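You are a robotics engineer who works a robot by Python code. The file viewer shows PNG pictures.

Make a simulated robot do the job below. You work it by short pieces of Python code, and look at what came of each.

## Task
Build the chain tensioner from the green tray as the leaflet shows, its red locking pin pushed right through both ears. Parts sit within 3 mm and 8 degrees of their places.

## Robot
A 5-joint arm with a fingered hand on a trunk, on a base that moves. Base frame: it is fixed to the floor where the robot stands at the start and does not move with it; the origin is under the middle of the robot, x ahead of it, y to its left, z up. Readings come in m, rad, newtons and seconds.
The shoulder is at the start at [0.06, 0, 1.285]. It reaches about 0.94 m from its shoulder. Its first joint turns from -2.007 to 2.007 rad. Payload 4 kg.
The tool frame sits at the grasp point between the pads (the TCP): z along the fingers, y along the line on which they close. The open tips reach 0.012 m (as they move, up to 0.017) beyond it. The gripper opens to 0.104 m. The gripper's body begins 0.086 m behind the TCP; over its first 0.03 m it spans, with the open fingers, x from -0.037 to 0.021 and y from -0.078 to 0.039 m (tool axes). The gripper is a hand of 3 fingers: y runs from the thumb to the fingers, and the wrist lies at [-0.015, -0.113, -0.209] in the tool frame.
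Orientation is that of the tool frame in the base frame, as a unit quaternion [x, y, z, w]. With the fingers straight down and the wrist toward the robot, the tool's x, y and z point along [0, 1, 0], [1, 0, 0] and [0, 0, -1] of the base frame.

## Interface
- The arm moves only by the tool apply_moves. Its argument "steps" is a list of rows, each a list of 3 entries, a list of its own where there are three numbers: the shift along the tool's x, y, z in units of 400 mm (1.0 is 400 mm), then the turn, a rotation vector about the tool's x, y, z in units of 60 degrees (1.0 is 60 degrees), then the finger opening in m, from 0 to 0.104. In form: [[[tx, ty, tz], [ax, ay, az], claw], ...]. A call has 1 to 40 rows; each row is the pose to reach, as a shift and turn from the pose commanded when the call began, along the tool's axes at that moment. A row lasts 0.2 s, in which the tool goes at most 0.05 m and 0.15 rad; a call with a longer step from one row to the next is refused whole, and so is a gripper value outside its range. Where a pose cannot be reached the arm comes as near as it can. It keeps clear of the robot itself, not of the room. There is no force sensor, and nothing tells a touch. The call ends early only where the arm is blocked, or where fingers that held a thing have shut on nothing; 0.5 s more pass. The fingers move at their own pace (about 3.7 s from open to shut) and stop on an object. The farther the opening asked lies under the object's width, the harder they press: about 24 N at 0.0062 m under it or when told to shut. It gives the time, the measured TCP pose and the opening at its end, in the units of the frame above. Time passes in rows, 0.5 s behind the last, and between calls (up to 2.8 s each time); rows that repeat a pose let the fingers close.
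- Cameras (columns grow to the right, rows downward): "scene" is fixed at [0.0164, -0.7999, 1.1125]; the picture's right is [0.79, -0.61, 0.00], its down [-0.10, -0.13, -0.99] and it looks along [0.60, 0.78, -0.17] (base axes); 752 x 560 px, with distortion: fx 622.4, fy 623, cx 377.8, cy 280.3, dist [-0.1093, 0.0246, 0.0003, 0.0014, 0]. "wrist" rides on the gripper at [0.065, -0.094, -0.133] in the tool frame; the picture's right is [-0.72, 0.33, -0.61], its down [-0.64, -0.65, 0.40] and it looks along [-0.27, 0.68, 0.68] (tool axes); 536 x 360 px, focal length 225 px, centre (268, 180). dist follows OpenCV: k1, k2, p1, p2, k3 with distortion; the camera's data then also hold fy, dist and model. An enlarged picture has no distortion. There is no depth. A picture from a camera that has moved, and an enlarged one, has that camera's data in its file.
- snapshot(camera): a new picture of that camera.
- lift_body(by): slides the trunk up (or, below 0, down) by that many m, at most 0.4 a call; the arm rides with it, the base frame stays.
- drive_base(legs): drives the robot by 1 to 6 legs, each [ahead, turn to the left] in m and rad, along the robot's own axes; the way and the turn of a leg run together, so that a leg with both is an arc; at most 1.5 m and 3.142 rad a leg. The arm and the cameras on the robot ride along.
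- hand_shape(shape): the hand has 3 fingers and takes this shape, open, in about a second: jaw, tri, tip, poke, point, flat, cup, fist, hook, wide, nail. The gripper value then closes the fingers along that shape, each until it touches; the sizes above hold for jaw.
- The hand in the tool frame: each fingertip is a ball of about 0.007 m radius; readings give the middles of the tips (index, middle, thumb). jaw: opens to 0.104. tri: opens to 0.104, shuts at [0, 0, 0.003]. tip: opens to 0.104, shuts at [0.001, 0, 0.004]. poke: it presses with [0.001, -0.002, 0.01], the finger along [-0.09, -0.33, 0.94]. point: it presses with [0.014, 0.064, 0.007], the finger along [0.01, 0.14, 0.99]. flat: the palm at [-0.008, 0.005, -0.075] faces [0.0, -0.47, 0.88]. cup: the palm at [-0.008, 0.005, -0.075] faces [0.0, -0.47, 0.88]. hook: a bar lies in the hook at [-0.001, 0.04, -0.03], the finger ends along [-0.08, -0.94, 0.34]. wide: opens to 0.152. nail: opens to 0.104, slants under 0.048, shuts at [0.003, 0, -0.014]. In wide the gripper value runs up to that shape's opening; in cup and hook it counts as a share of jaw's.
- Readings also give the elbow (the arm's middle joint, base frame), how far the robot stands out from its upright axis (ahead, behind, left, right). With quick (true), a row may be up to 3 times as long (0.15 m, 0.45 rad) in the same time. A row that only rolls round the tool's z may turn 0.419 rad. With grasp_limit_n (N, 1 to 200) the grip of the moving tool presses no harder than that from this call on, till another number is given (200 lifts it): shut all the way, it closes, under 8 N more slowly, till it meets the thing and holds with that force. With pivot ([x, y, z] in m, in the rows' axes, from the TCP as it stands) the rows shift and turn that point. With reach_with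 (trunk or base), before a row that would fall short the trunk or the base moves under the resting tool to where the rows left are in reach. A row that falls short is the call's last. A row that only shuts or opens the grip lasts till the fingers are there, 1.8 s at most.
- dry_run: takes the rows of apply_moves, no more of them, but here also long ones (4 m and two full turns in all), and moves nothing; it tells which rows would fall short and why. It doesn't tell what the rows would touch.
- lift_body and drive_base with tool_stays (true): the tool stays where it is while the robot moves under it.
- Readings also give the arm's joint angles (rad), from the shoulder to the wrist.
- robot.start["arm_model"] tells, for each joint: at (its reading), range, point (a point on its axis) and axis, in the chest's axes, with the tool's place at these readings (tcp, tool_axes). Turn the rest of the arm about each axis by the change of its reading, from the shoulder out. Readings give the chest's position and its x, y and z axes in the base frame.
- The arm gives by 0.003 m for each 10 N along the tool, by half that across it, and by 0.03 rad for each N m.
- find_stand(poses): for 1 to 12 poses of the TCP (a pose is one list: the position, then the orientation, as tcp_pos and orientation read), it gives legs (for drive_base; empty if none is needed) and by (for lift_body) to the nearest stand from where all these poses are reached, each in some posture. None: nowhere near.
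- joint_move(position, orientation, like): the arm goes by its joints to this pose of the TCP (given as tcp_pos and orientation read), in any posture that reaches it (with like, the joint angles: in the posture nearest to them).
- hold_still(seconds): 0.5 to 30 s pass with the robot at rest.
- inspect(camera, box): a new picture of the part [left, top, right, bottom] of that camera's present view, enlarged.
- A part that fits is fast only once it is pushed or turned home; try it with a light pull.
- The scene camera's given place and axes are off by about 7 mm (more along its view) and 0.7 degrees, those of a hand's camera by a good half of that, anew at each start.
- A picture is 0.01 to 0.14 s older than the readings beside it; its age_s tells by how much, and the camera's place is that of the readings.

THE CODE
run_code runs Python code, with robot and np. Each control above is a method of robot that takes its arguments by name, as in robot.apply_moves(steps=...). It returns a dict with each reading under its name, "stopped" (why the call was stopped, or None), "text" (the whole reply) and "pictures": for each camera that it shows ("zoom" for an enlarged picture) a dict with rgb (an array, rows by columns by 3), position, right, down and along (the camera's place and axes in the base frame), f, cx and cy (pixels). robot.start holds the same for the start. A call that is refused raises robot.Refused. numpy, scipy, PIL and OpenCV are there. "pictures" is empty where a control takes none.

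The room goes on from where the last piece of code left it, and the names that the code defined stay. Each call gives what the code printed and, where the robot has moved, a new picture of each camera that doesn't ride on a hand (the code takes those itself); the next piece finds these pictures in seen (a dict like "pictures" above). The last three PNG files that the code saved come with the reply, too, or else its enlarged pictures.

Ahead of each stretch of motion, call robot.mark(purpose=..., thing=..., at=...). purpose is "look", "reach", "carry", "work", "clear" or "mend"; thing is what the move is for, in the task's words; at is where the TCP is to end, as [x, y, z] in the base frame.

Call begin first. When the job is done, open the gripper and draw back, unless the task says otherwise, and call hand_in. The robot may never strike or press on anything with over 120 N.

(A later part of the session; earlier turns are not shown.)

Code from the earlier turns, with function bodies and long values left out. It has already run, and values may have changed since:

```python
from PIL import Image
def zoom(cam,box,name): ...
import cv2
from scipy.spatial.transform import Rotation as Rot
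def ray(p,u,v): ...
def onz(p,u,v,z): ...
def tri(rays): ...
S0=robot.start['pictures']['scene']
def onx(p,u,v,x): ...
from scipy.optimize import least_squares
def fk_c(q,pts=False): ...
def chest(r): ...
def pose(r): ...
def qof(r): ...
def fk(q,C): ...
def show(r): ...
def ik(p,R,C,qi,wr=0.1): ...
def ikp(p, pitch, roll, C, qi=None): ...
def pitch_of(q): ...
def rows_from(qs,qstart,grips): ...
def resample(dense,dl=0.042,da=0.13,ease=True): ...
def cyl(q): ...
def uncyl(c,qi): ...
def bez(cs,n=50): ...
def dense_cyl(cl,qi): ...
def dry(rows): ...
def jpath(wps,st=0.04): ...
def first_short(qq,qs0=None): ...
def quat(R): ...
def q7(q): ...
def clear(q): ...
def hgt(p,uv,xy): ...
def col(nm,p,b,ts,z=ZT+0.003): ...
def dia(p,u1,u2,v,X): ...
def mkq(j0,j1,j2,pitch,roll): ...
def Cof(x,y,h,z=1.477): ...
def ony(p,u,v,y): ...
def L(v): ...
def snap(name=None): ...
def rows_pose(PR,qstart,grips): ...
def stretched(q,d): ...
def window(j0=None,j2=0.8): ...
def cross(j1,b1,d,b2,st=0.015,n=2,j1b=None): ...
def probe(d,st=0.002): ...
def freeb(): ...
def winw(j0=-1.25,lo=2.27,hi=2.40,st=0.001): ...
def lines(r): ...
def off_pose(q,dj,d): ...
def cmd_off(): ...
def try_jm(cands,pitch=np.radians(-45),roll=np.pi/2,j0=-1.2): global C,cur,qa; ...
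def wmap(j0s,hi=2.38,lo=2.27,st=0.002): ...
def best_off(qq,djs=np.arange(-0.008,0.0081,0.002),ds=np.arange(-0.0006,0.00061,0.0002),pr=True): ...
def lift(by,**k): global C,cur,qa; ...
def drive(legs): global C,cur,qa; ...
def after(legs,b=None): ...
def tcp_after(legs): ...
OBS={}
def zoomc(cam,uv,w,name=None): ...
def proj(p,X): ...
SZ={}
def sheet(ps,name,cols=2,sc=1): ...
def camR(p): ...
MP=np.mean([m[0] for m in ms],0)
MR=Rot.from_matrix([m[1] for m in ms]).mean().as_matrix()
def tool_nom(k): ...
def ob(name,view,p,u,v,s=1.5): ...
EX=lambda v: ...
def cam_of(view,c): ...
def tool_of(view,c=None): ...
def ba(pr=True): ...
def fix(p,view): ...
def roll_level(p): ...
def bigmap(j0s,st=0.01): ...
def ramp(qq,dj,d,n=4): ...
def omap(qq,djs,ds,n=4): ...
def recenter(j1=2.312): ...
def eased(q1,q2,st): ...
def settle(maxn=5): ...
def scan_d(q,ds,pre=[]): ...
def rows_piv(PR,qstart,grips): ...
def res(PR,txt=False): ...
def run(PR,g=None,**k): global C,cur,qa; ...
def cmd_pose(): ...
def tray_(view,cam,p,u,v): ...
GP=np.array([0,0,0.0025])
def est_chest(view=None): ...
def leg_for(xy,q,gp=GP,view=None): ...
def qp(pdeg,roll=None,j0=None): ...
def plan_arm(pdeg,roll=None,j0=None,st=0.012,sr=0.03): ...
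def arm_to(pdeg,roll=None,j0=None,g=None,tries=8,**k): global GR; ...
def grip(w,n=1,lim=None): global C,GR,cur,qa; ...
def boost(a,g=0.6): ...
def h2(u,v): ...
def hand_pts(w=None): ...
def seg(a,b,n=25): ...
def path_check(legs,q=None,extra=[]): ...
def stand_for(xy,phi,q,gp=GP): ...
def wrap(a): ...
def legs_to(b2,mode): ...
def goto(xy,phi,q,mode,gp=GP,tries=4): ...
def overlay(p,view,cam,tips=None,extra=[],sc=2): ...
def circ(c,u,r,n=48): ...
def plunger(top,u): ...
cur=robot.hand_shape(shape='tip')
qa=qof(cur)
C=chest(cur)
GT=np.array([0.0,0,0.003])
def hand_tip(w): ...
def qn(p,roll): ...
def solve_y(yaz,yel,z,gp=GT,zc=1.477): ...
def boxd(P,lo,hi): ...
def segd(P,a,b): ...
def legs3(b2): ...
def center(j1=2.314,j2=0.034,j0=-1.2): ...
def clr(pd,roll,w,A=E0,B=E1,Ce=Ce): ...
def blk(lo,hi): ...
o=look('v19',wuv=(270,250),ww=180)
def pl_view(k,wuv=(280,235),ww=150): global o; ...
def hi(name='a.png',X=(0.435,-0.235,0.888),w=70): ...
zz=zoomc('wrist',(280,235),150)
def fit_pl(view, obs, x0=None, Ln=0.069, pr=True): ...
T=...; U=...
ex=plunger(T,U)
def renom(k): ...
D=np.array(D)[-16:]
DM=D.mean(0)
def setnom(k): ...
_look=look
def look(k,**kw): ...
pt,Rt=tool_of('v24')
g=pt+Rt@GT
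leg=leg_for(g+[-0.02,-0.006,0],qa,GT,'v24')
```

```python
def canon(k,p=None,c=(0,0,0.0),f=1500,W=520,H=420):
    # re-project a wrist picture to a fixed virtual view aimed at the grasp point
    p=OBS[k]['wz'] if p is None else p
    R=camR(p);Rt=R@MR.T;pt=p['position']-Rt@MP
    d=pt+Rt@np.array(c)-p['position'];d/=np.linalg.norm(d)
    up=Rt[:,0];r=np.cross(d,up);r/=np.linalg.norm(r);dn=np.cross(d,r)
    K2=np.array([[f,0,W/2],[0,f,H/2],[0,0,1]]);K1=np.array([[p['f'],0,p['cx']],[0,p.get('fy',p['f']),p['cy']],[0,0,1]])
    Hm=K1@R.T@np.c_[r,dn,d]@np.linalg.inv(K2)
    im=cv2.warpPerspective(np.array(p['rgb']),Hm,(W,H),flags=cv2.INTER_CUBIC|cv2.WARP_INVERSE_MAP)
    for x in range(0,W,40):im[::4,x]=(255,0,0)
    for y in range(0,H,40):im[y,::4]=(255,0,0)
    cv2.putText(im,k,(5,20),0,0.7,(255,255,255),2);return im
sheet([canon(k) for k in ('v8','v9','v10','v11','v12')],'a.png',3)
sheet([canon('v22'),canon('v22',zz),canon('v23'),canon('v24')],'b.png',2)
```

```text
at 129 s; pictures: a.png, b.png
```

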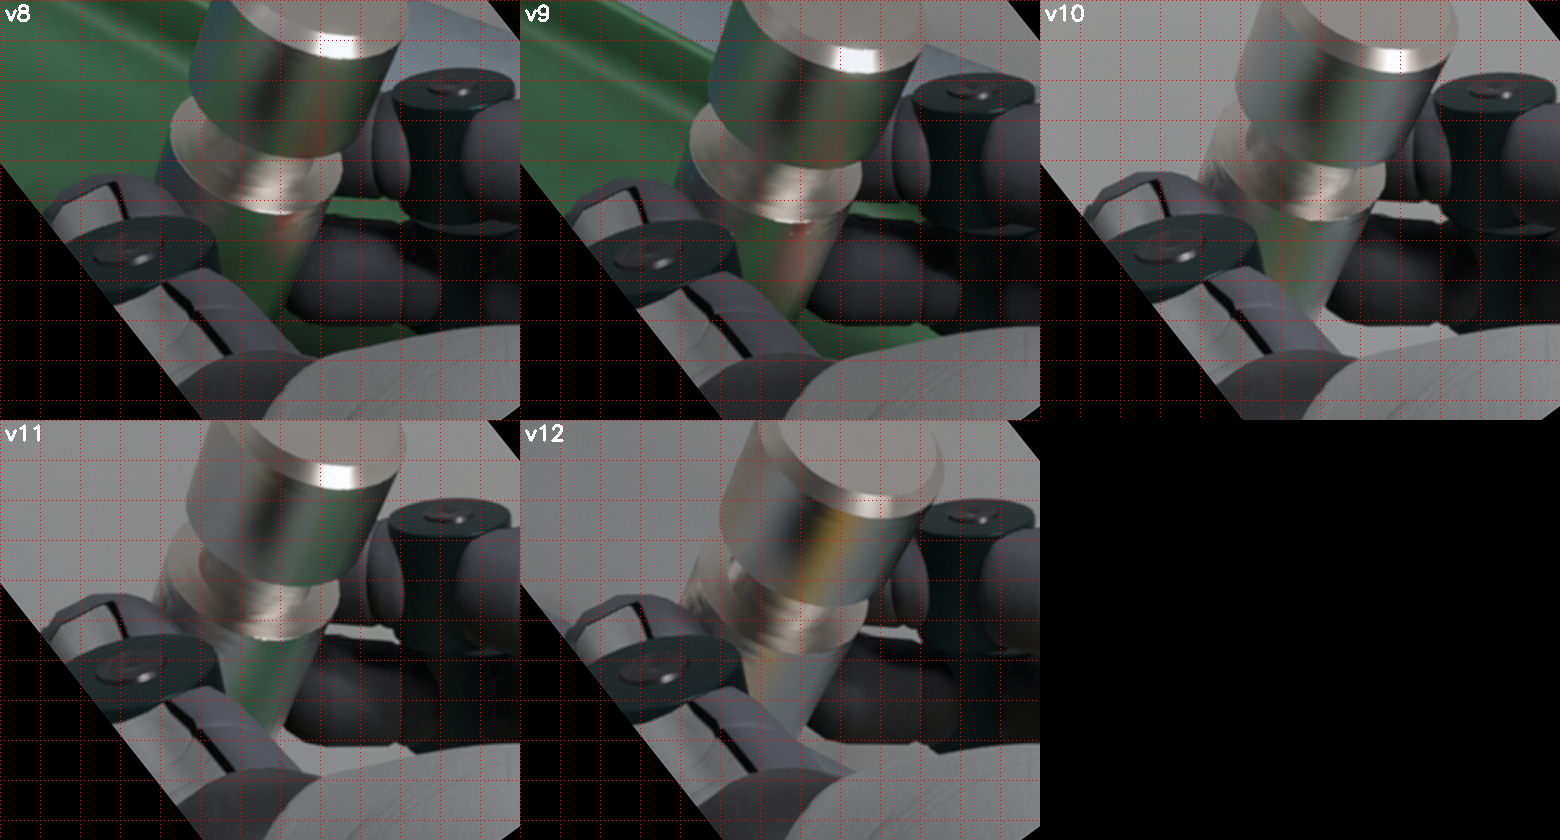

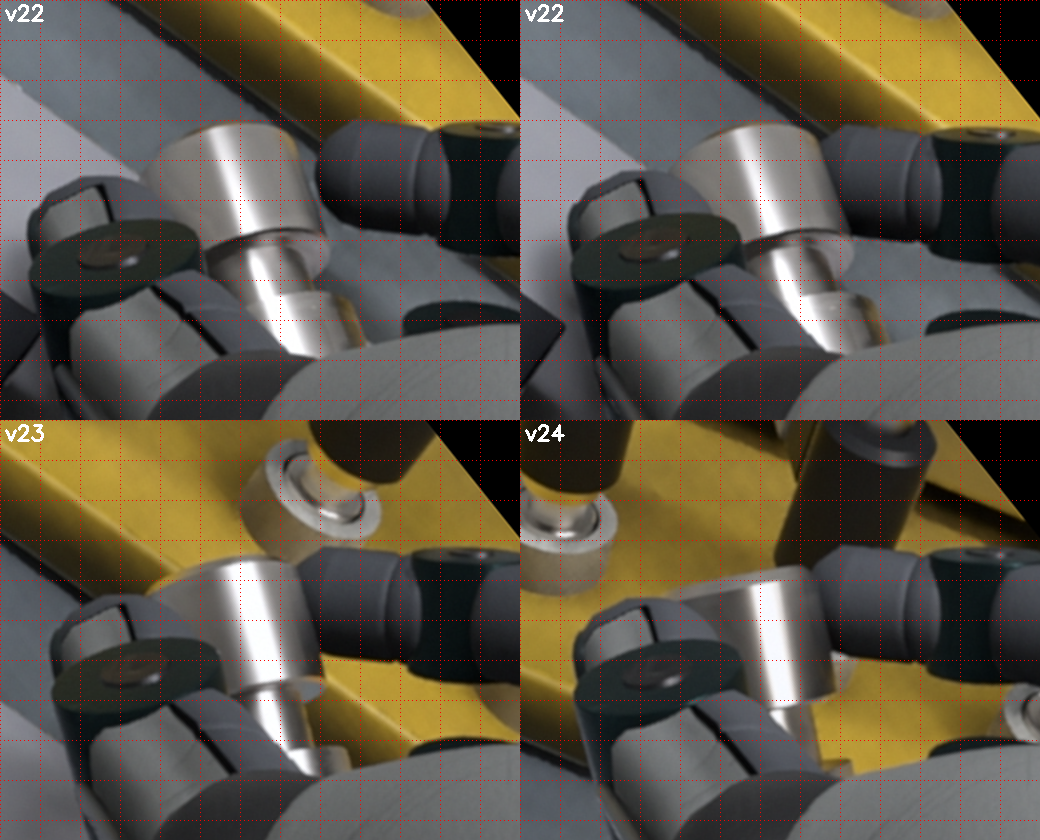

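```python
o=OBS['v25'];o['wz']=zoomc('wrist',(320,295),150)
sf=fix(o['s'],'S');A=onz(sf,506,875,0.8824);B=onz(sf,652,650,0.8824);print(A,B,np.linalg.norm(B-A),np.degrees(np.arctan2(*(B-A)[1::-1])))
u=(B-A)/np.linalg.norm(B-A);E0=A;E1=A+0.069*u
ex=plunger(E1,u)+blk([0.38,-0.22,0.8726],[0.407,-0.19,0.884])+blk([0.384,-0.308,0.8726],[0.438,-0.281,0.884])
Image.fromarray(overlay(o['wz'],'v25','w',extra=ex)).save('a.png')
Image.fromarray(overlay(o['s'],'v25','s',extra=ex)).save('b.png')
o=OBS['v24']
T,U=fit_pl('v24',[('s',870,771,'c',.069,0),('s',790,390,'s',0,.01),('s',984,390,'s',0,.01),('s',772,740,'s',0,.01),('s',973,740,'s',0,.01),
 ('w',953,550,'r',.0685,.0098),('w',925,635,'r',.0685,.0098),('w',775,622,'s',0,.01),('w',880,675,'s',0,.01),('w',503,272,'r',.0155,.01),('w',478,338,'r',.0155,.01),('w',490,232,'s',0,.01),('w',350,255,'r',.001,.0098),('w',312,335,'r',.001,.0098)],[0.456,-0.218,0.93,0.7,0.9])
s=robot.snapshot(camera='scene')['pictures']['scene']
d=np.abs(cv2.GaussianBlur(np.array(s['rgb']).astype(float),(0,0),1)-cv2.GaussianBlur(np.array(S0['rgb']).astype(float),(0,0),1)).max(2)
Image.fromarray(np.clip(d*5,0,255).astype(np.uint8)).save('c.png')
```

```text
[ 0.3085 -0.4329  0.8824] [ 0.3739 -0.3856  0.8824] 0.08081131557780363 35.895475817957475
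res [-0.77  0.71  0.33 -0.2  -0.22  0.01 -0.34  0.14  0.38 -0.06 -0.86  0.37  0.57  0.05  0.79  0.18]
top [ 0.4556 -0.2203  0.9312] bottom [ 0.4255 -0.2577  0.8816] az 51.1 el 46.0 lowest 0.874964259590651
tool: top [0.0062 0.0004 0.0038] axis [0.9438 0.0532 0.3263]
  tip along -0.0047 off -0.0025 side 0.0130
  tip along -0.0074 off -0.0002 side -0.0169
at 129 s; pictures: a.png, b.png, c.png
```

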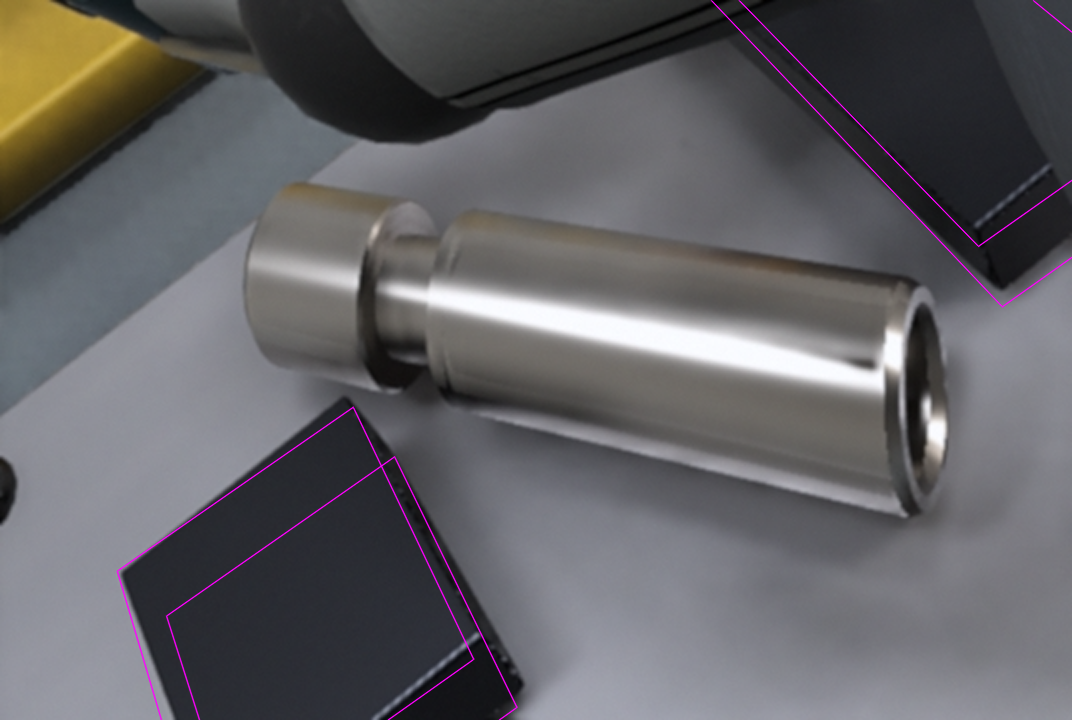

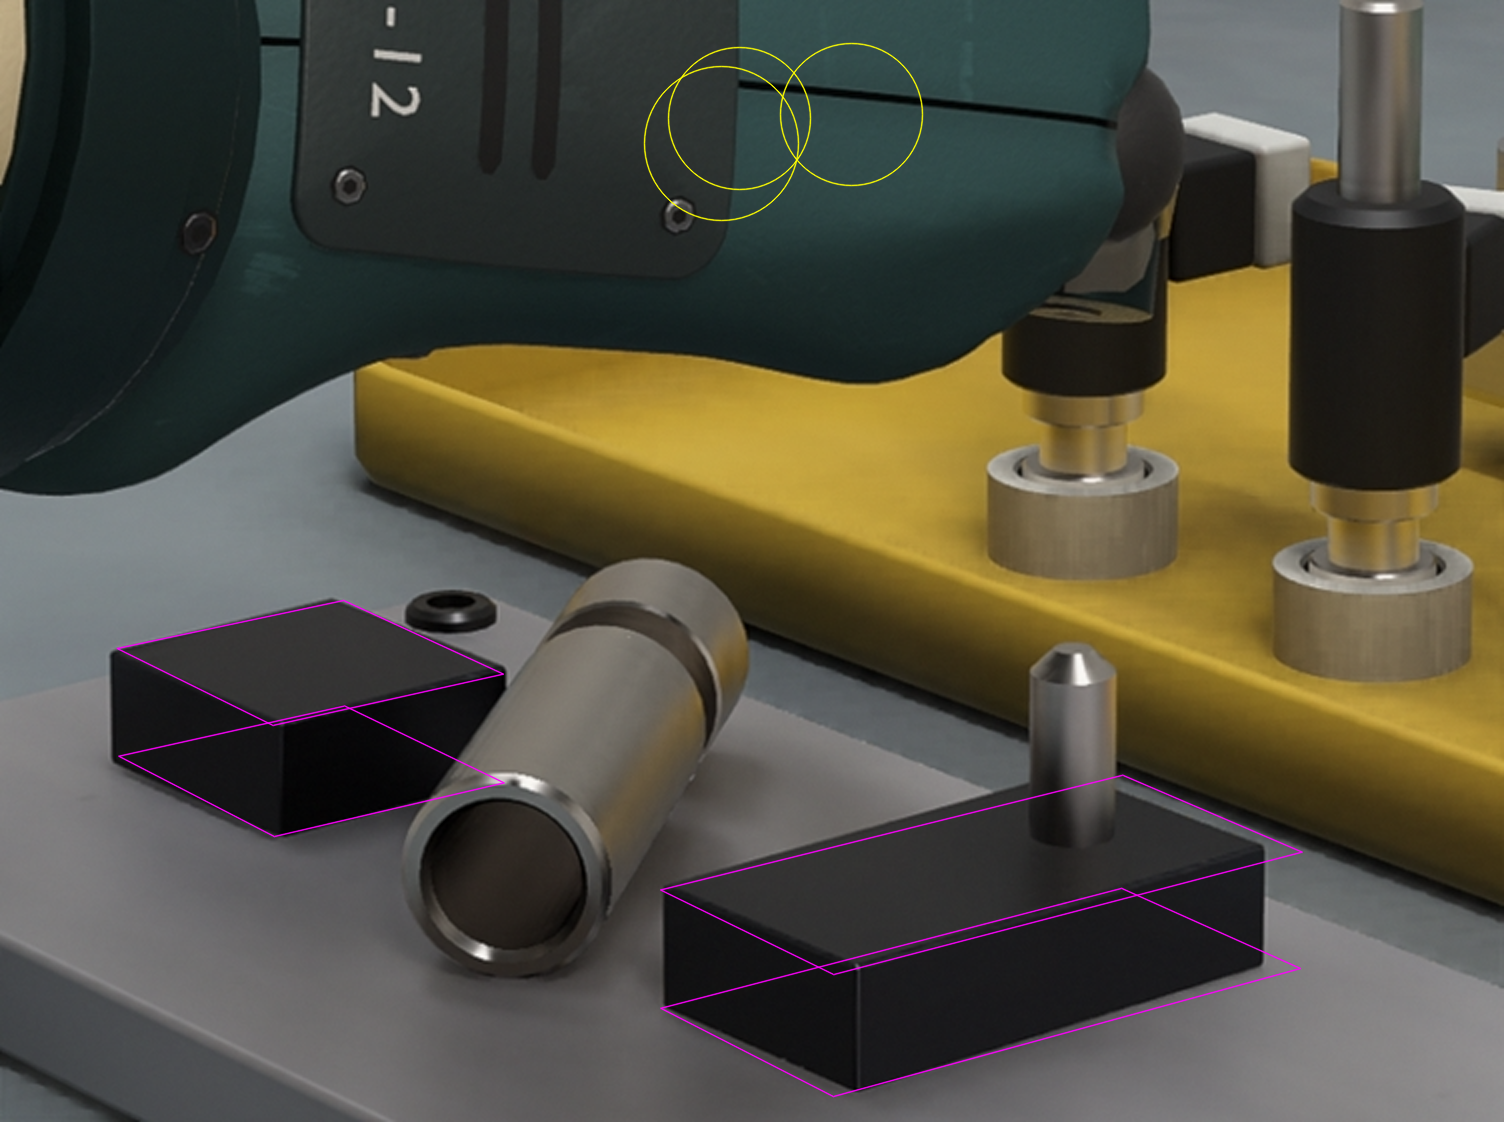

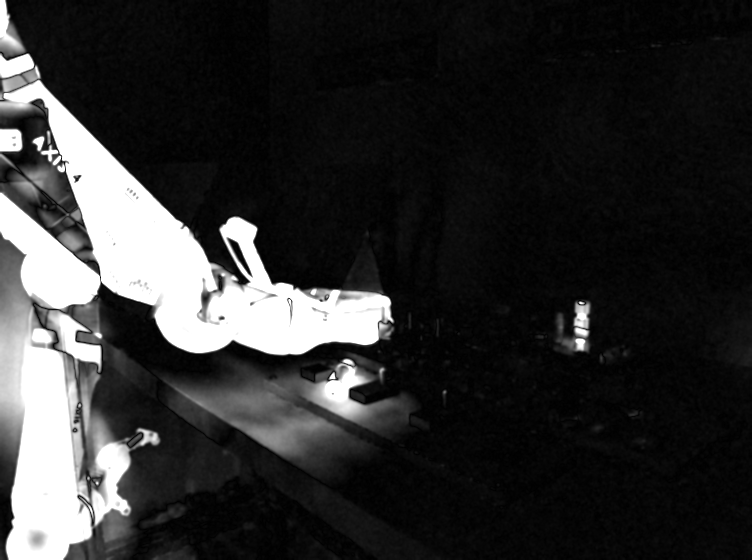

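```python
o=OBS['v25']
sf=fix(o['s'],'S');A=onz(sf,506/2,875/2,0.8824);B=onz(sf,652/2,650/2,0.8824);print(A,B,np.linalg.norm(B-A),np.degrees(np.arctan2(*(B-A)[1::-1])))
u=(B-A)/np.linalg.norm(B-A);E0=A;E1=A+0.069*u
for uv in ((666,887),(858,963),(1263,845),(1070,775)):print('b2',onz(sf,uv[0]/2,uv[1]/2,0.8843))
for uv in ((111,653),(283,722),(505,668),(331,600)):print('b1',onz(sf,uv[0]/2,uv[1]/2,0.8843))
ex=plunger(E1,u)
Image.fromarray(overlay(o['wz'],'v25','w',extra=ex)).save('a.png')
Image.fromarray(overlay(o['s'],'v25','s',extra=ex)).save('b.png')
z=zoomc('scene',(290,235),150);Image.fromarray(z['rgb']).resize((1504,1120),Image.LANCZOS).save('c.png')
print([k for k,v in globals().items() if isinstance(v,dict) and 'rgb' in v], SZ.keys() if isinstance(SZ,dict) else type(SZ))
```

```text
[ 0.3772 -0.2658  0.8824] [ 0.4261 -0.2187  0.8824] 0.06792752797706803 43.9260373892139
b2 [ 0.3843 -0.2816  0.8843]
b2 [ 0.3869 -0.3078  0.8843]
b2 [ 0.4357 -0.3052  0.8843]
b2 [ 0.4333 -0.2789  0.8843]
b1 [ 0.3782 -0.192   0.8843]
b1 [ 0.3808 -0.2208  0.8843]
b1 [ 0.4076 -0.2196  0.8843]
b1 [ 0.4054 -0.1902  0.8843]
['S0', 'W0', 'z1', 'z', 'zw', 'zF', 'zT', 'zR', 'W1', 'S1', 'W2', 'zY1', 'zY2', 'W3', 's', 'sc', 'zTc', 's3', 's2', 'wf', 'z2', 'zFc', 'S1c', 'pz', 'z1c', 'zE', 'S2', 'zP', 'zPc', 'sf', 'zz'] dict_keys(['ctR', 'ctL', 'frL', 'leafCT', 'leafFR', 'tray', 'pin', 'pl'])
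at 129 s; pictures: a.png, b.png, c.png
```

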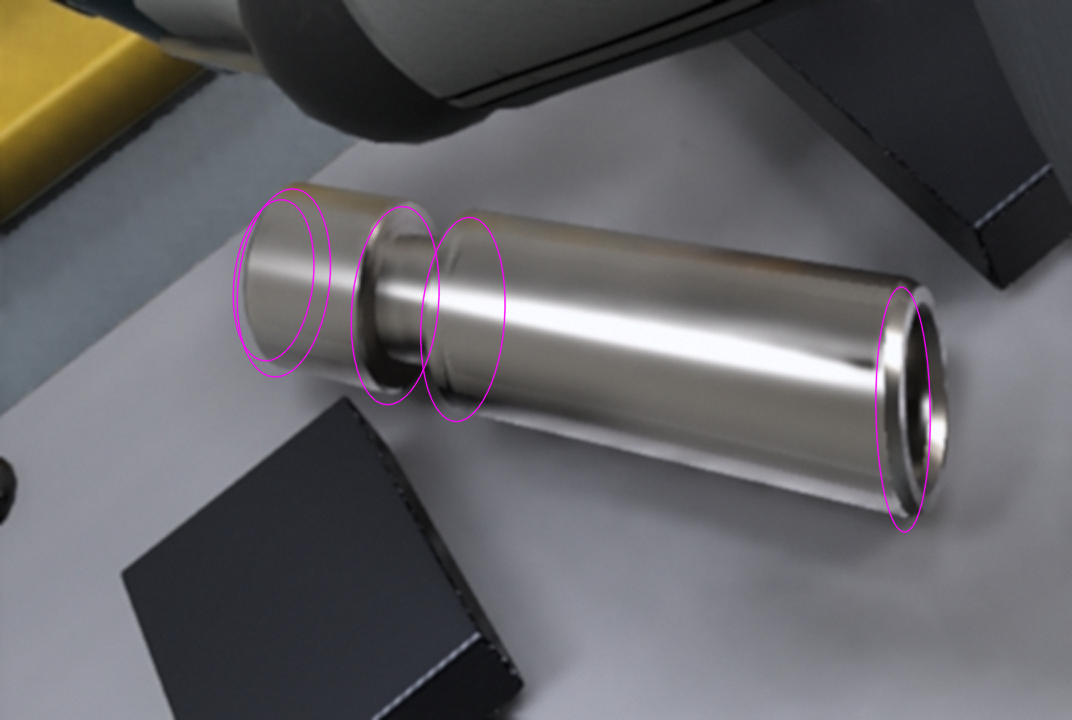

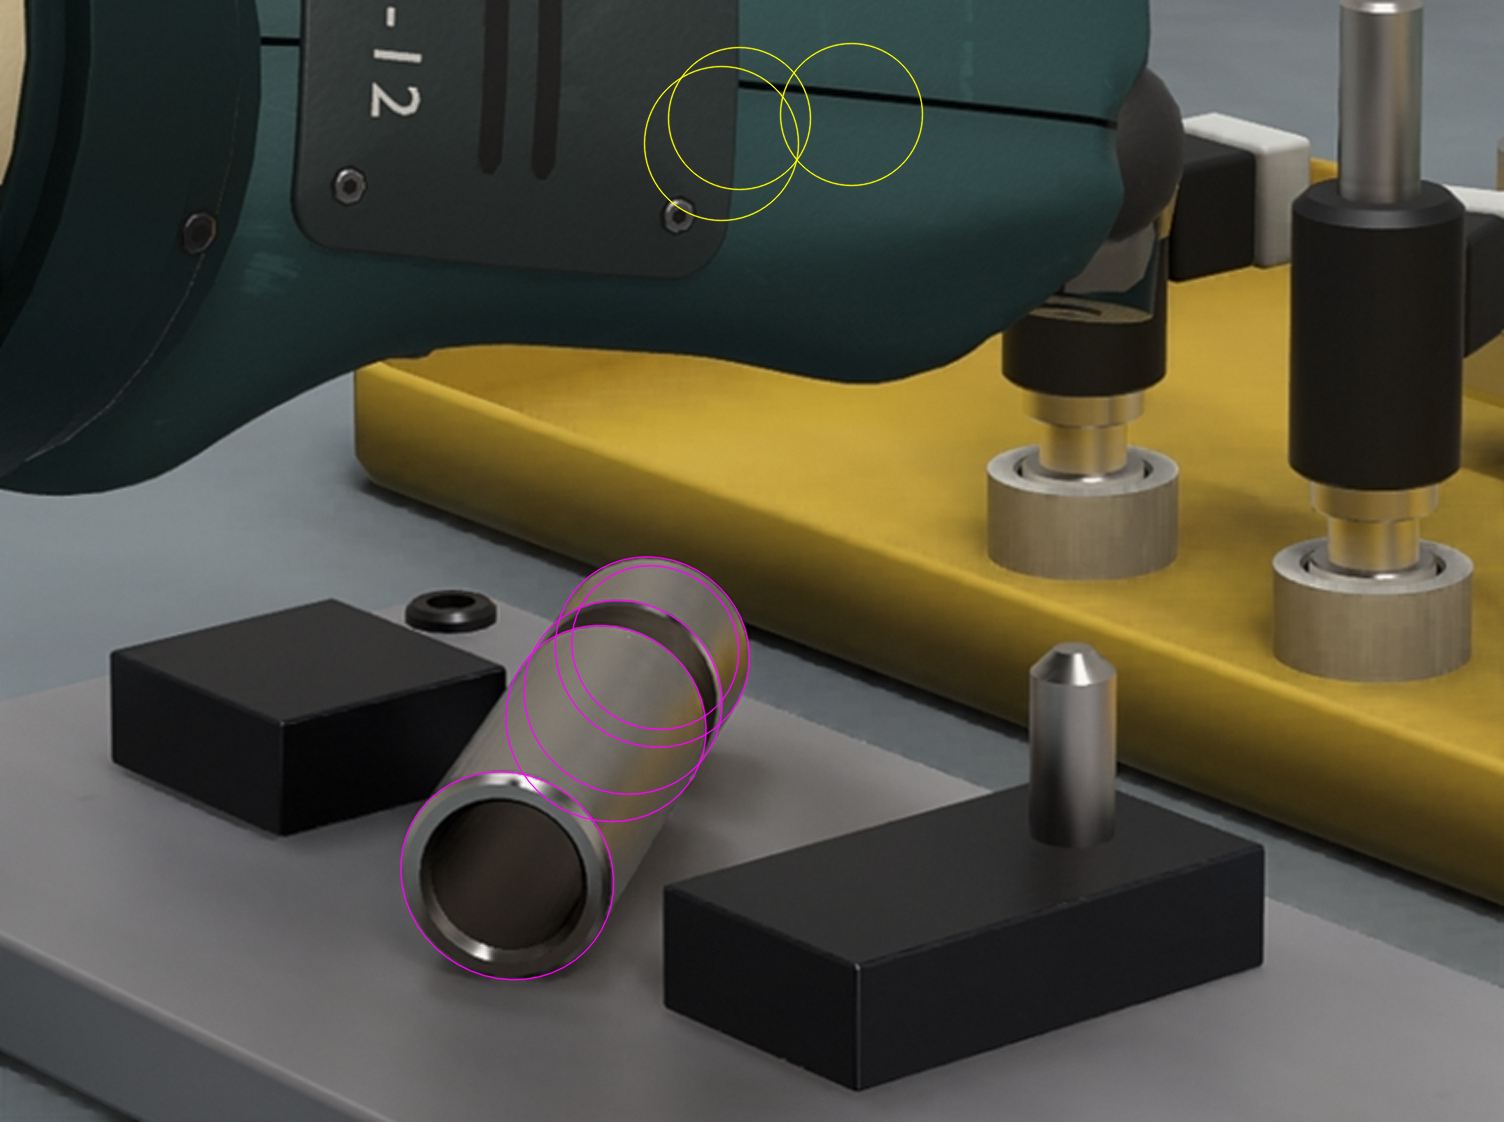

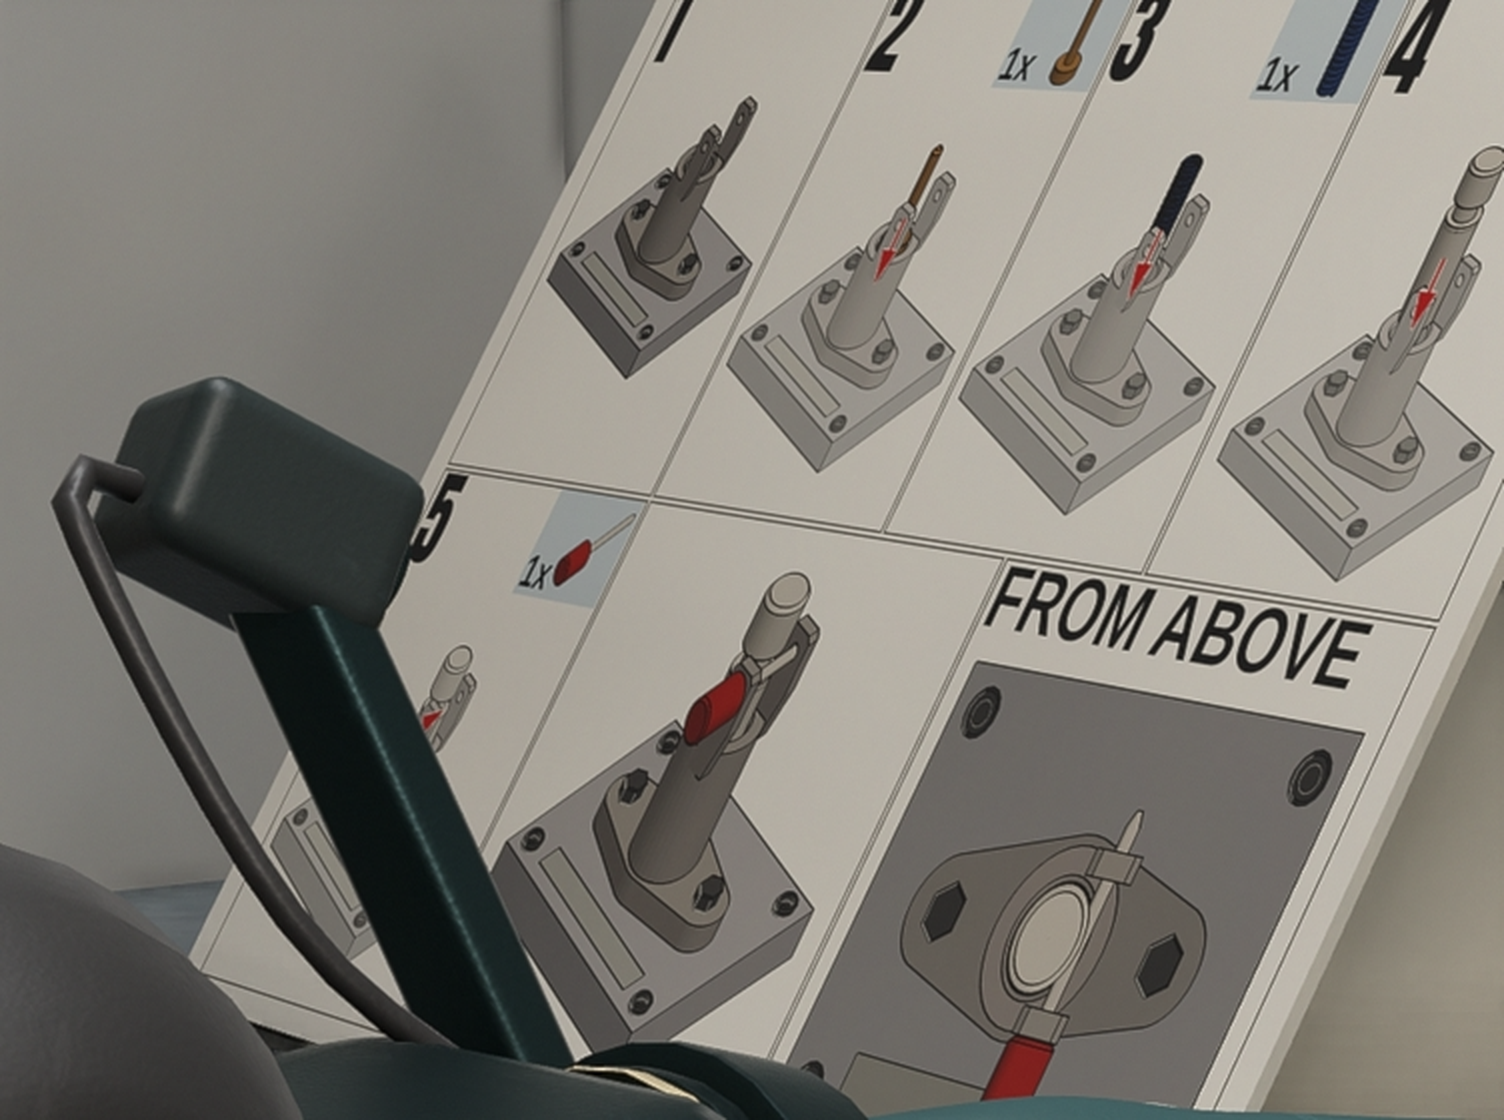

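```python
E0=np.array([0.3767,-0.2666,0.8824]);u=np.array([np.cos(np.radians(43.9)),np.sin(np.radians(43.9)),0]);E1=E0+0.0695*u
RB=Rot.from_euler('z',3.3,degrees=True).as_matrix()
def obox(P,c,h):return boxd((P-np.array(c))@RB,-np.array(h),np.array(h))
sf=fix(OBS['v25']['s'],'S');DW=onz(sf,1072/2,833/2,0.8843);print('dowel',DW)
def clr2(q,w,Ce,A,B,H=None):
    p,R=fk(q,Ce);H=hand_tip(w) if H is None else H;P=p+H[:,:3]@R.T;r=H[:,3]
    U=(B-A)/np.linalg.norm(B-A);t=(P-A)@U;rad=np.linalg.norm(P-A-np.outer(t,U),axis=1)-0.01;ax=np.maximum(-t,t-np.linalg.norm(B-A))
    dpl=np.hypot(np.maximum(rad,0),np.maximum(ax,0))+np.minimum(np.maximum(rad,ax),0)-r
    D=dict(b1=obox(P,(0.393,-0.2056,0.878),(0.0136,0.0146,0.0063))-r,b2=obox(P,(0.410,-0.2934,0.878),(0.0245,0.0132,0.0063))-r,dow=segd(P,DW,DW+[0,0,0.0155])-r-0.004,plate=P[:,2]-r-0.8726,idx=dpl[:21],mid=dpl[21:42],th=dpl[42:63])
    print('p %.1f r %.0f w %.3f'%(np.degrees(pitch_of(q)),np.degrees(q[4]),w),' '.join('%s %.1f(%d)'%(k,v.min()*1000,v.argmin()) for k,v in D.items()),'thumb',P[42].round(4),'idx',P[0].round(4))
from scipy.optimize import brentq
def p_for(z,roll,gp=GT,zc=None):
    zc=C[0][2] if zc is None else zc
    return brentq(lambda p:(lambda a:(a[0]+a[1]@(gp+DM[:3]))[2])(fk(mkq(qa[0],2.311,0.04,p,roll),Cof(0,0,0,zc)))-z,-0.6,0.9)
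for rl in (60,64):
    roll=np.radians(rl);pg=p_for(0.8828,roll);qg=mkq(qa[0],2.311,0.04,pg,roll)
    piv=E0+0.065*u;u2=np.array([np.cos(np.radians(48)),np.sin(np.radians(48)),0]);X=piv-0.042*u2
    leg=leg_for(X,qg,GT,'v25');Ce0=est_chest('v25');h0=np.arctan2(Ce0[1][1,0],Ce0[1][0,0]);Ce=Cof(*after([leg],(*Ce0[0][:2],h0)),Ce0[0][2])
    p,R=fk(qg,Ce);print(X,leg,'normal az',np.degrees(np.arctan2(R[1,1],R[0,1]))+90)
    for pd in (20,23,24.5,26,np.degrees(pg)):
        for w in (0.036,0.028):clr2(mkq(qa[0],2.311,0.04,np.radians(pd),roll),w,Ce,E0,E1)
```

```text
dowel [ 0.4233 -0.2921  0.8843]
error radial -0.0239 left -0.0160  z 0.8824
[ 0.3954 -0.2527  0.8824] [-0.0587 -0.0979] normal az 49.64186606229921
p 20.0 r 60 w 0.036 b1 20.3(42) b2 27.6(0) dow 17.6(4) plate 27.6(42) idx 33.5(0) mid 28.4(6) th 10.9(0) thumb [ 0.3903 -0.2356  0.9082] idx [ 0.4294 -0.2672  0.9168]
p 20.0 r 60 w 0.028 b1 22.4(42) b2 28.0(0) dow 18.1(5) plate 28.3(42) idx 30.2(0) mid 28.4(6) th 10.0(0) thumb [ 0.3933 -0.2382  0.9089] idx [ 0.4264 -0.2646  0.9161]
p 23.0 r 60 w 0.036 b1 12.2(42) b2 16.3(0) dow 7.2(6) plate 17.1(42) idx 23.5(0) mid 18.0(6) th 4.3(0) thumb [ 0.3853 -0.2359  0.8977] idx [ 0.4248 -0.2675  0.9044]
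p 23.0 r 60 w 0.028 b1 14.7(42) b2 17.4(0) dow 8.5(6) plate 17.6(42) idx 19.9(0) mid 18.0(6) th 2.0(0) thumb [ 0.3883 -0.2385  0.8982] idx [ 0.4218 -0.2649  0.9038]
p 24.5 r 60 w 0.036 b1 9.3(42) b2 11.3(0) dow 3.2(6) plate 11.9(42) idx 19.0(0) mid 13.2(6) th 2.6(0) thumb [ 0.3826 -0.236   0.8925] idx [ 0.4223 -0.2676  0.8982]
p 24.5 r 60 w 0.028 b1 11.9(42) b2 12.5(1) dow 5.3(8) plate 12.4(42) idx 15.3(0) mid 13.2(6) th -0.5(0) thumb [ 0.3856 -0.2386  0.893 ] idx [ 0.4192 -0.2651  0.8978]
p 26.0 r 60 w 0.036 b1 7.6(42) b2 6.4(2) dow 0.7(8) plate 6.9(42) idx 15.1(0) mid 8.7(6) th 2.4(0) thumb [ 0.3798 -0.2362  0.8875] idx [ 0.4196 -0.2678  0.8921]
p 26.0 r 60 w 0.028 b1 10.3(42) b2 7.6(3) dow 3.3(8) plate 7.2(42) idx 11.2(0) mid 8.7(6) th -1.3(0) thumb [ 0.3828 -0.2388  0.8878] idx [ 0.4165 -0.2652  0.8918]
p 27.9 r 60 w 0.036 b1 8.1(42) b2 0.4(3) dow 0.7(9) plate 0.6(42) idx 11.3(0) mid 4.6(6) th 4.3(0) thumb [ 0.376  -0.2364  0.8812] idx [ 0.4159 -0.268   0.8846]
p 27.9 r 60 w 0.028 b1 10.1(42) b2 1.6(4) dow 3.4(9) plate 0.8(42) idx 7.3(0) mid 4.6(6) th 0.3(0) thumb [ 0.379  -0.239   0.8814] idx [ 0.4129 -0.2654  0.8843]
error radial -0.0238 left -0.0163  z 0.8824
[ 0.3954 -0.2527  0.8824] [-0.0585 -0.0981] normal az 47.64666904393561
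p 20.0 r 64 w 0.036 b1 23.3(42) b2 28.8(0) dow 17.9(4) plate 31.4(42) idx 35.2(0) mid 29.4(6) th 14.1(0) thumb [ 0.3917 -0.2348  0.912 ] idx [ 0.4301 -0.2679  0.9183]
p 20.0 r 64 w 0.028 b1 25.1(42) b2 29.3(0) dow 18.2(34) plate 31.9(42) idx 32.1(0) mid 29.4(6) th 13.3(0) thumb [ 0.3946 -0.2375  0.9125] idx [ 0.4271 -0.2652  0.9178]
p 23.0 r 64 w 0.036 b1 14.4(42) b2 17.2(0) dow 7.0(6) plate 20.8(42) idx 25.1(0) mid 19.0(6) th 6.6(0) thumb [ 0.3869 -0.2351  0.9014] idx [ 0.4255 -0.2682  0.9058]
p 23.0 r 64 w 0.028 b1 16.6(42) b2 18.4(0) dow 8.3(6) plate 21.1(42) idx 21.7(0) mid 19.0(6) th 4.6(0) thumb [ 0.3898 -0.2378  0.9017] idx [ 0.4226 -0.2655  0.9055]
p 24.5 r 64 w 0.036 b1 10.8(42) b2 12.0(0) dow 2.5(6) plate 15.6(42) idx 20.6(0) mid 14.1(6) th 4.1(0) thumb [ 0.3843 -0.2353  0.8962] idx [ 0.423  -0.2683  0.8997]
p 24.5 r 64 w 0.028 b1 13.2(42) b2 13.2(1) dow 4.7(8) plate 15.9(42) idx 16.9(0) mid 14.1(6) th 1.4(0) thumb [ 0.3872 -0.238   0.8965] idx [ 0.4201 -0.2656  0.8994]
p 26.0 r 64 w 0.036 b1 8.0(42) b2 6.9(2) dow -0.2(8) plate 10.5(42) idx 16.5(0) mid 9.6(6) th 3.0(0) thumb [ 0.3815 -0.2354  0.8911] idx [ 0.4204 -0.2685  0.8936]
p 26.0 r 64 w 0.028 b1 10.7(42) b2 8.2(3) dow 2.4(8) plate 10.7(42) idx 12.7(0) mid 9.6(6) th -0.5(0) thumb [ 0.3845 -0.2381  0.8913] idx [ 0.4174 -0.2658  0.8934]
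p 28.6 r 64 w 0.036 b1 7.3(42) b2 -1.6(4) dow 0.7(9) plate 1.8(42) idx 11.4(0) mid 4.2(6) th 4.4(0) thumb [ 0.3765 -0.2358  0.8824] idx [ 0.4154 -0.2688  0.8833]
p 28.6 r 64 w 0.028 b1 9.5(42) b2 -0.3(5) dow 3.4(9) plate 1.9(42) idx 7.4(0) mid 4.2(6) th 0.4(0) thumb [ 0.3795 -0.2384  0.8825] idx [ 0.4125 -0.2661  0.8832]
at 129 s; pictures: none, as the robot has not moved
```

```python
roll=np.radians(61);pg=p_for(0.8828,roll);qg=mkq(qa[0],2.311,0.04,pg,roll)
u2=np.array([np.cos(np.radians(46.5)),np.sin(np.radians(46.5)),0]);X=piv-0.040*u2
robot.mark(purpose='mend',thing='plunger',at=L(X))
def leg_for(xy,q,gp=GP,view=None):
    Ce=est_chest(view);p,R=fk(q,Ce);P=(p+R@gp)[:2]
    h=np.arctan2(Ce[1][1,0],Ce[1][0,0]);B=Ce[0][:2]
    def f(x):
        b=after([x],(B[0],B[1],h));c,s=np.cos(x[1]),np.sin(x[1])
        return b[:2]+np.array([[c,-s],[s,c]])@(P-B)-xy[:2]
    az=h-q[0];e=xy[:2]-P
    print('error radial %.4f left %.4f  z %.4f'%(e@[np.cos(az),np.sin(az)],e@[-np.sin(az),np.cos(az)],(p+R@gp)[2]))
    return least_squares(f,[0,0]).x
leg=leg_for(X,qg,GT,'v25');print(X,leg);path_check([leg])
drive([leg])
if cur['stopped'] is None:
    arm_to(21.5,roll,g=0.034,tries=3)
def pl_view(k,wuv=(280,235),ww=150,X=None,sw=110,extra=[],gam=0.7):
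    global o
    o=look(k,wuv=wuv,ww=ww,suv=proj(fix(S0,'S'),np.array(cur['tcp_pos'])-[0,0,0.008] if X is None else np.array(X)),sw=sw)
    pt,Rt=tool_of(k)
    for n,t in zip(('idx','mid','thumb'),cur['fingertips']):print(n,t,pt+Rt@np.array(t))
    show(k,extra,gam)
def show(k,extra=[],gam=0.7):
    o=OBS[k]
    Image.fromarray(overlay(o['wz'],k,'w',extra=extra)).save('b.png')
    Image.fromarray((255*(overlay(o['s'],k,'s',extra=extra)/255.)**gam).astype(np.uint8)).save('c.png')
pl_view('v26',extra=plunger(E1,u));print(leg_for(X,qg,GT,'v26'))
```

```text
error radial -0.0229 left -0.0140  z 0.8824
[ 0.396  -0.2505  0.8824] [-0.0567 -0.0926]
{'leafFR': 0.467, 'leafCT': 0.387, 'inj': 0.067, 'rail': 0.153, 'housing': 0.329, 'wall': 0.437} base-wall 0.543 column-edge 0.477 end [-0.3354 -0.2837 -1.1266]
drive [-0.3343, -0.2858, -1.131] [-1.197  2.307  0.049 -0.503  1.344] [0.4174, -0.2523, 0.937] [] dt 1.8
  rows 10 ok dj -0.008..0.003 bad 0 want -0.0007 use -0.0007 d -0.00046
[-1.196  2.302  0.058 -0.454  1.199] pitch 19.2 [0.4121, -0.252, 0.9209] 0.0377 ["stopped in row 7: the arm was blocked (arm near the robot's body); the commanded pose is now the measured one"]
  rows 5 ok dj -0.003..0.005 bad 0 want -0.0003 use 0.0000 d -0.00060
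[-1.196  2.313  0.035 -0.401  1.065] pitch 21.6 [0.4071, -0.2549, 0.9078] 0.0377 []
idx [0.0002, 0.0245, 0.0035] [ 0.427  -0.2677  0.9109]
mid [-0.0078, -0.0025, -0.0473] [ 0.374  -0.2829  0.9293]
thumb [0.0001, -0.0254, 0.0031] [ 0.3896 -0.2354  0.9041]
error radial -0.0003 left 0.0024  z 0.8830
[-0.0009  0.0021]
at 134 s; pictures: scene, a.png, b.png, c.png
```

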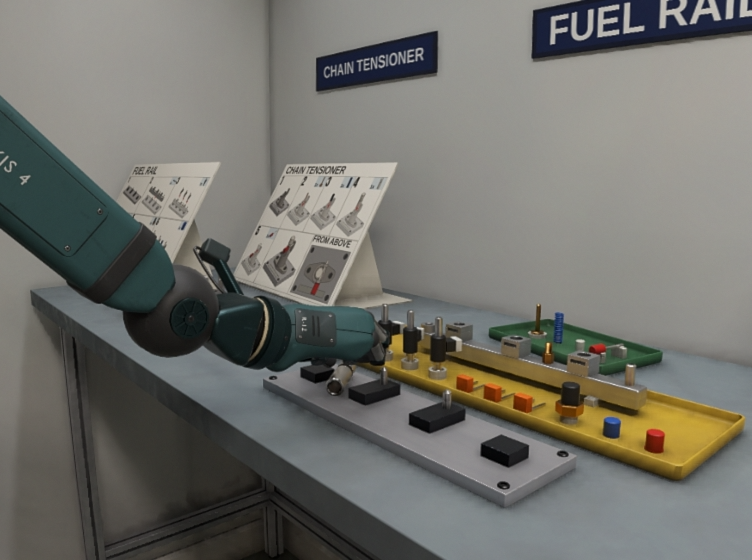

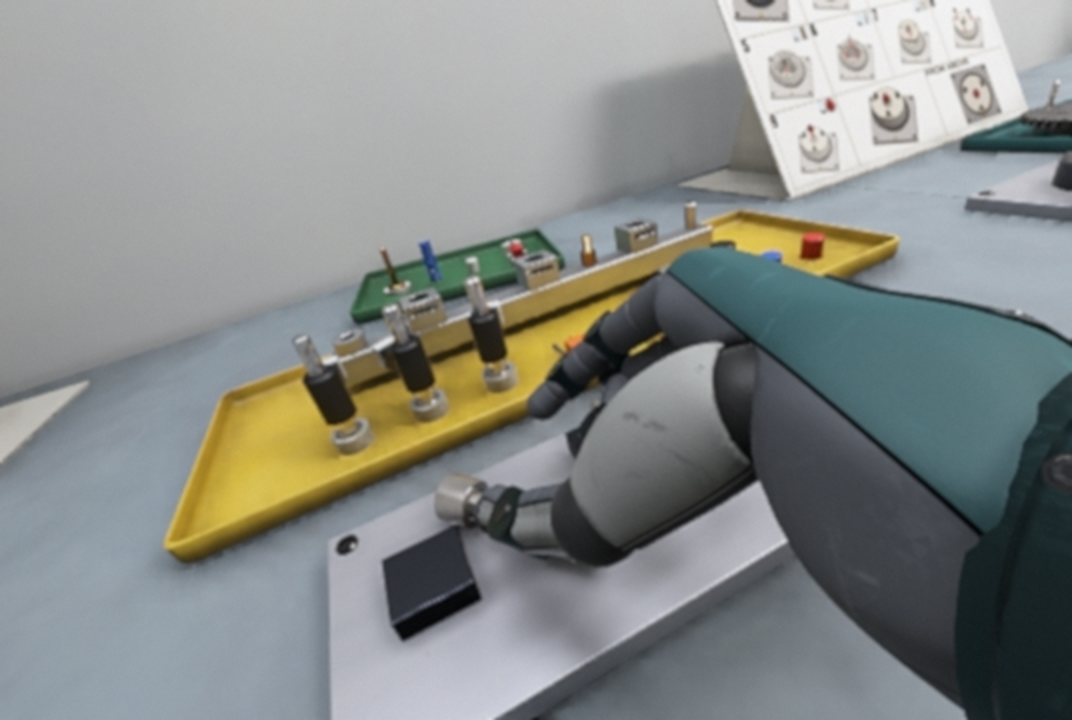

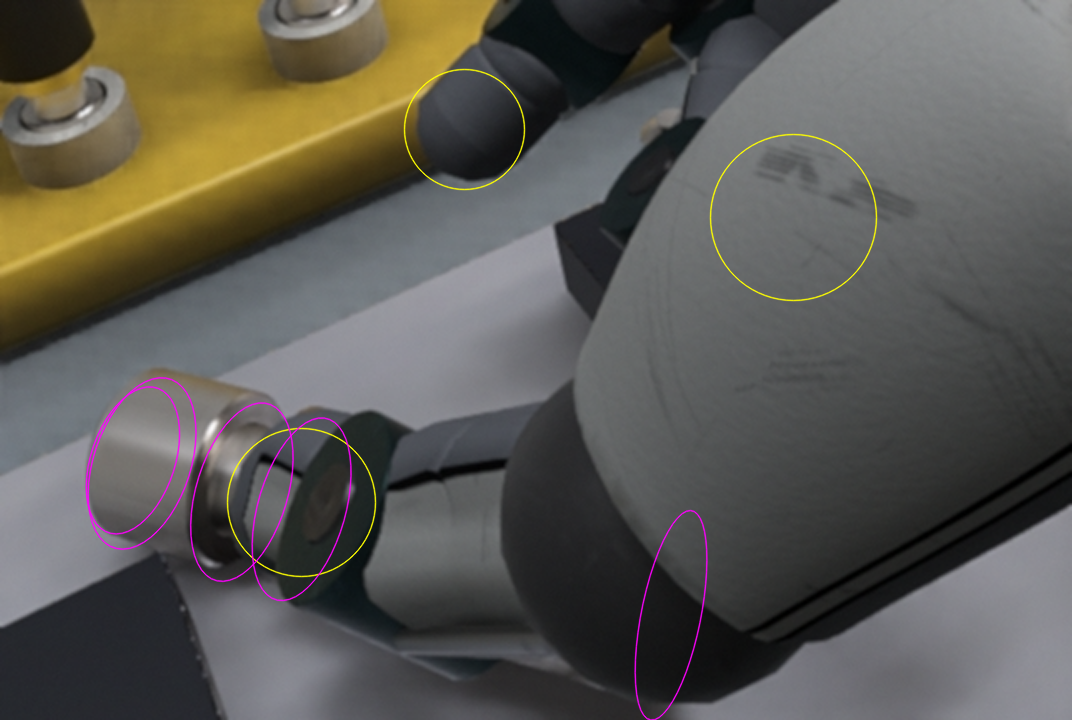

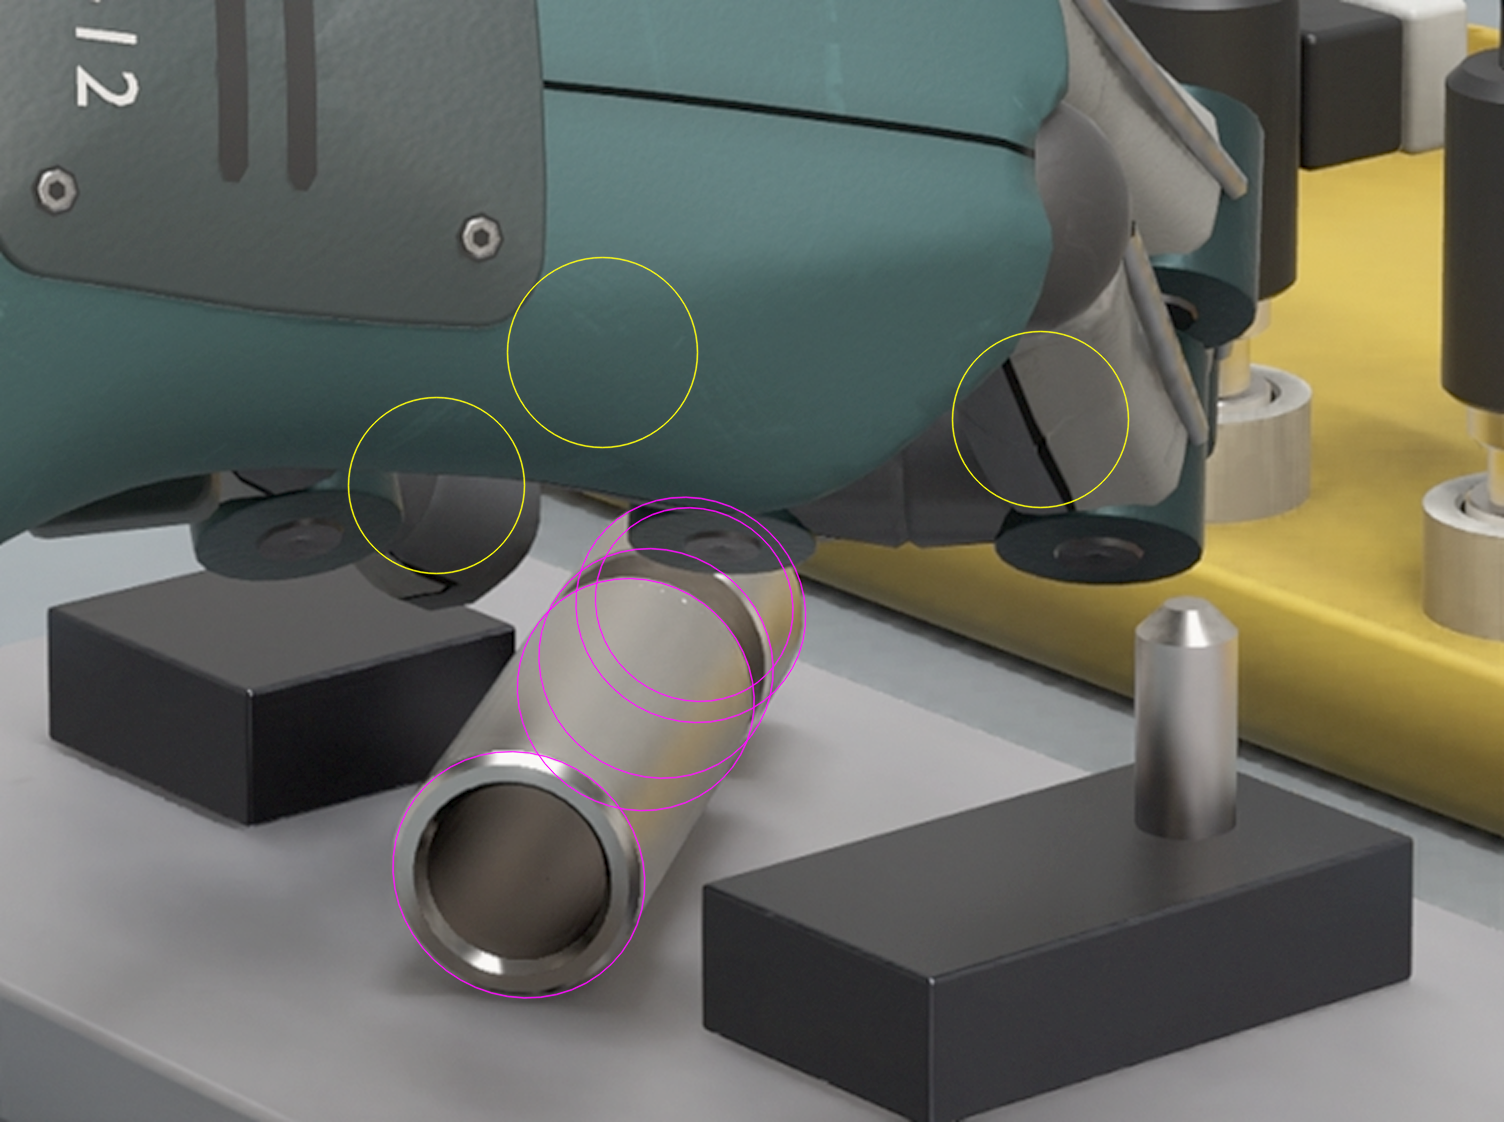

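```python
ZB=-0.001
_setnom=setnom
def setnom(k):
    _setnom(k);p,R=OBS[k]['nom'];OBS[k]['nom']=(p+[0,0,ZB],R)
setnom('v26');Ce=est_chest('v26')
for pd in (23,24.5,26,27,27.7):
    for w in (0.031,0.027):clr2(mkq(-1.199,2.312,0.038,np.radians(pd),roll),w,Ce,E0,E1)
```

```text
p 23.0 r 61 w 0.031 b1 12.5(42) b2 17.8(1) dow 8.8(6) plate 17.7(42) idx 20.4(0) mid 17.3(6) th 3.6(0) thumb [ 0.388  -0.2355  0.8983] idx [ 0.4237 -0.264   0.9038]
p 23.0 r 61 w 0.027 b1 13.7(42) b2 18.4(1) dow 9.6(6) plate 17.9(42) idx 18.7(0) mid 17.3(6) th 2.5(0) thumb [ 0.3895 -0.2368  0.8985] idx [ 0.4222 -0.2627  0.9036]
p 24.5 r 61 w 0.031 b1 9.4(42) b2 12.8(2) dow 5.1(8) plate 12.5(42) idx 15.9(0) mid 12.2(6) th 1.5(0) thumb [ 0.3853 -0.2357  0.8931] idx [ 0.4212 -0.2641  0.8977]
p 24.5 r 61 w 0.027 b1 10.7(42) b2 13.4(2) dow 6.1(8) plate 12.7(42) idx 14.0(0) mid 12.2(6) th 0.0(0) thumb [ 0.3868 -0.237   0.8933] idx [ 0.4197 -0.2629  0.8975]
p 26.0 r 61 w 0.031 b1 7.4(42) b2 7.9(3) dow 2.8(9) plate 7.4(42) idx 11.9(0) mid 7.5(6) th 1.0(0) thumb [ 0.3825 -0.2359  0.888 ] idx [ 0.4185 -0.2643  0.8917]
p 26.0 r 61 w 0.027 b1 8.8(42) b2 8.5(4) dow 3.9(9) plate 7.5(42) idx 10.0(0) mid 7.5(6) th -0.9(0) thumb [ 0.384  -0.2372  0.8881] idx [ 0.417  -0.263   0.8915]
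p 27.0 r 61 w 0.031 b1 7.0(42) b2 4.7(4) dow 2.1(9) plate 4.0(42) idx 9.7(0) mid 4.8(6) th 1.5(0) thumb [ 0.3806 -0.236   0.8846] idx [ 0.4166 -0.2645  0.8877]
p 27.0 r 61 w 0.027 b1 8.4(42) b2 5.3(4) dow 3.4(9) plate 4.1(42) idx 7.7(0) mid 4.8(6) th -0.5(0) thumb [ 0.3821 -0.2373  0.8847] idx [ 0.4151 -0.2632  0.8876]
p 27.7 r 61 w 0.031 b1 7.2(42) b2 2.5(4) dow 2.3(9) plate 1.6(42) idx 8.4(0) mid 3.3(6) th 2.3(0) thumb [ 0.3792 -0.2361  0.8822] idx [ 0.4152 -0.2646  0.8849]
p 27.7 r 61 w 0.027 b1 8.4(42) b2 3.0(5) dow 3.5(10) plate 1.7(42) idx 6.4(0) mid 3.3(6) th 0.3(0) thumb [ 0.3807 -0.2374  0.8823] idx [ 0.4137 -0.2633  0.8848]
at 134 s; pictures: none, as the robot has not moved
```

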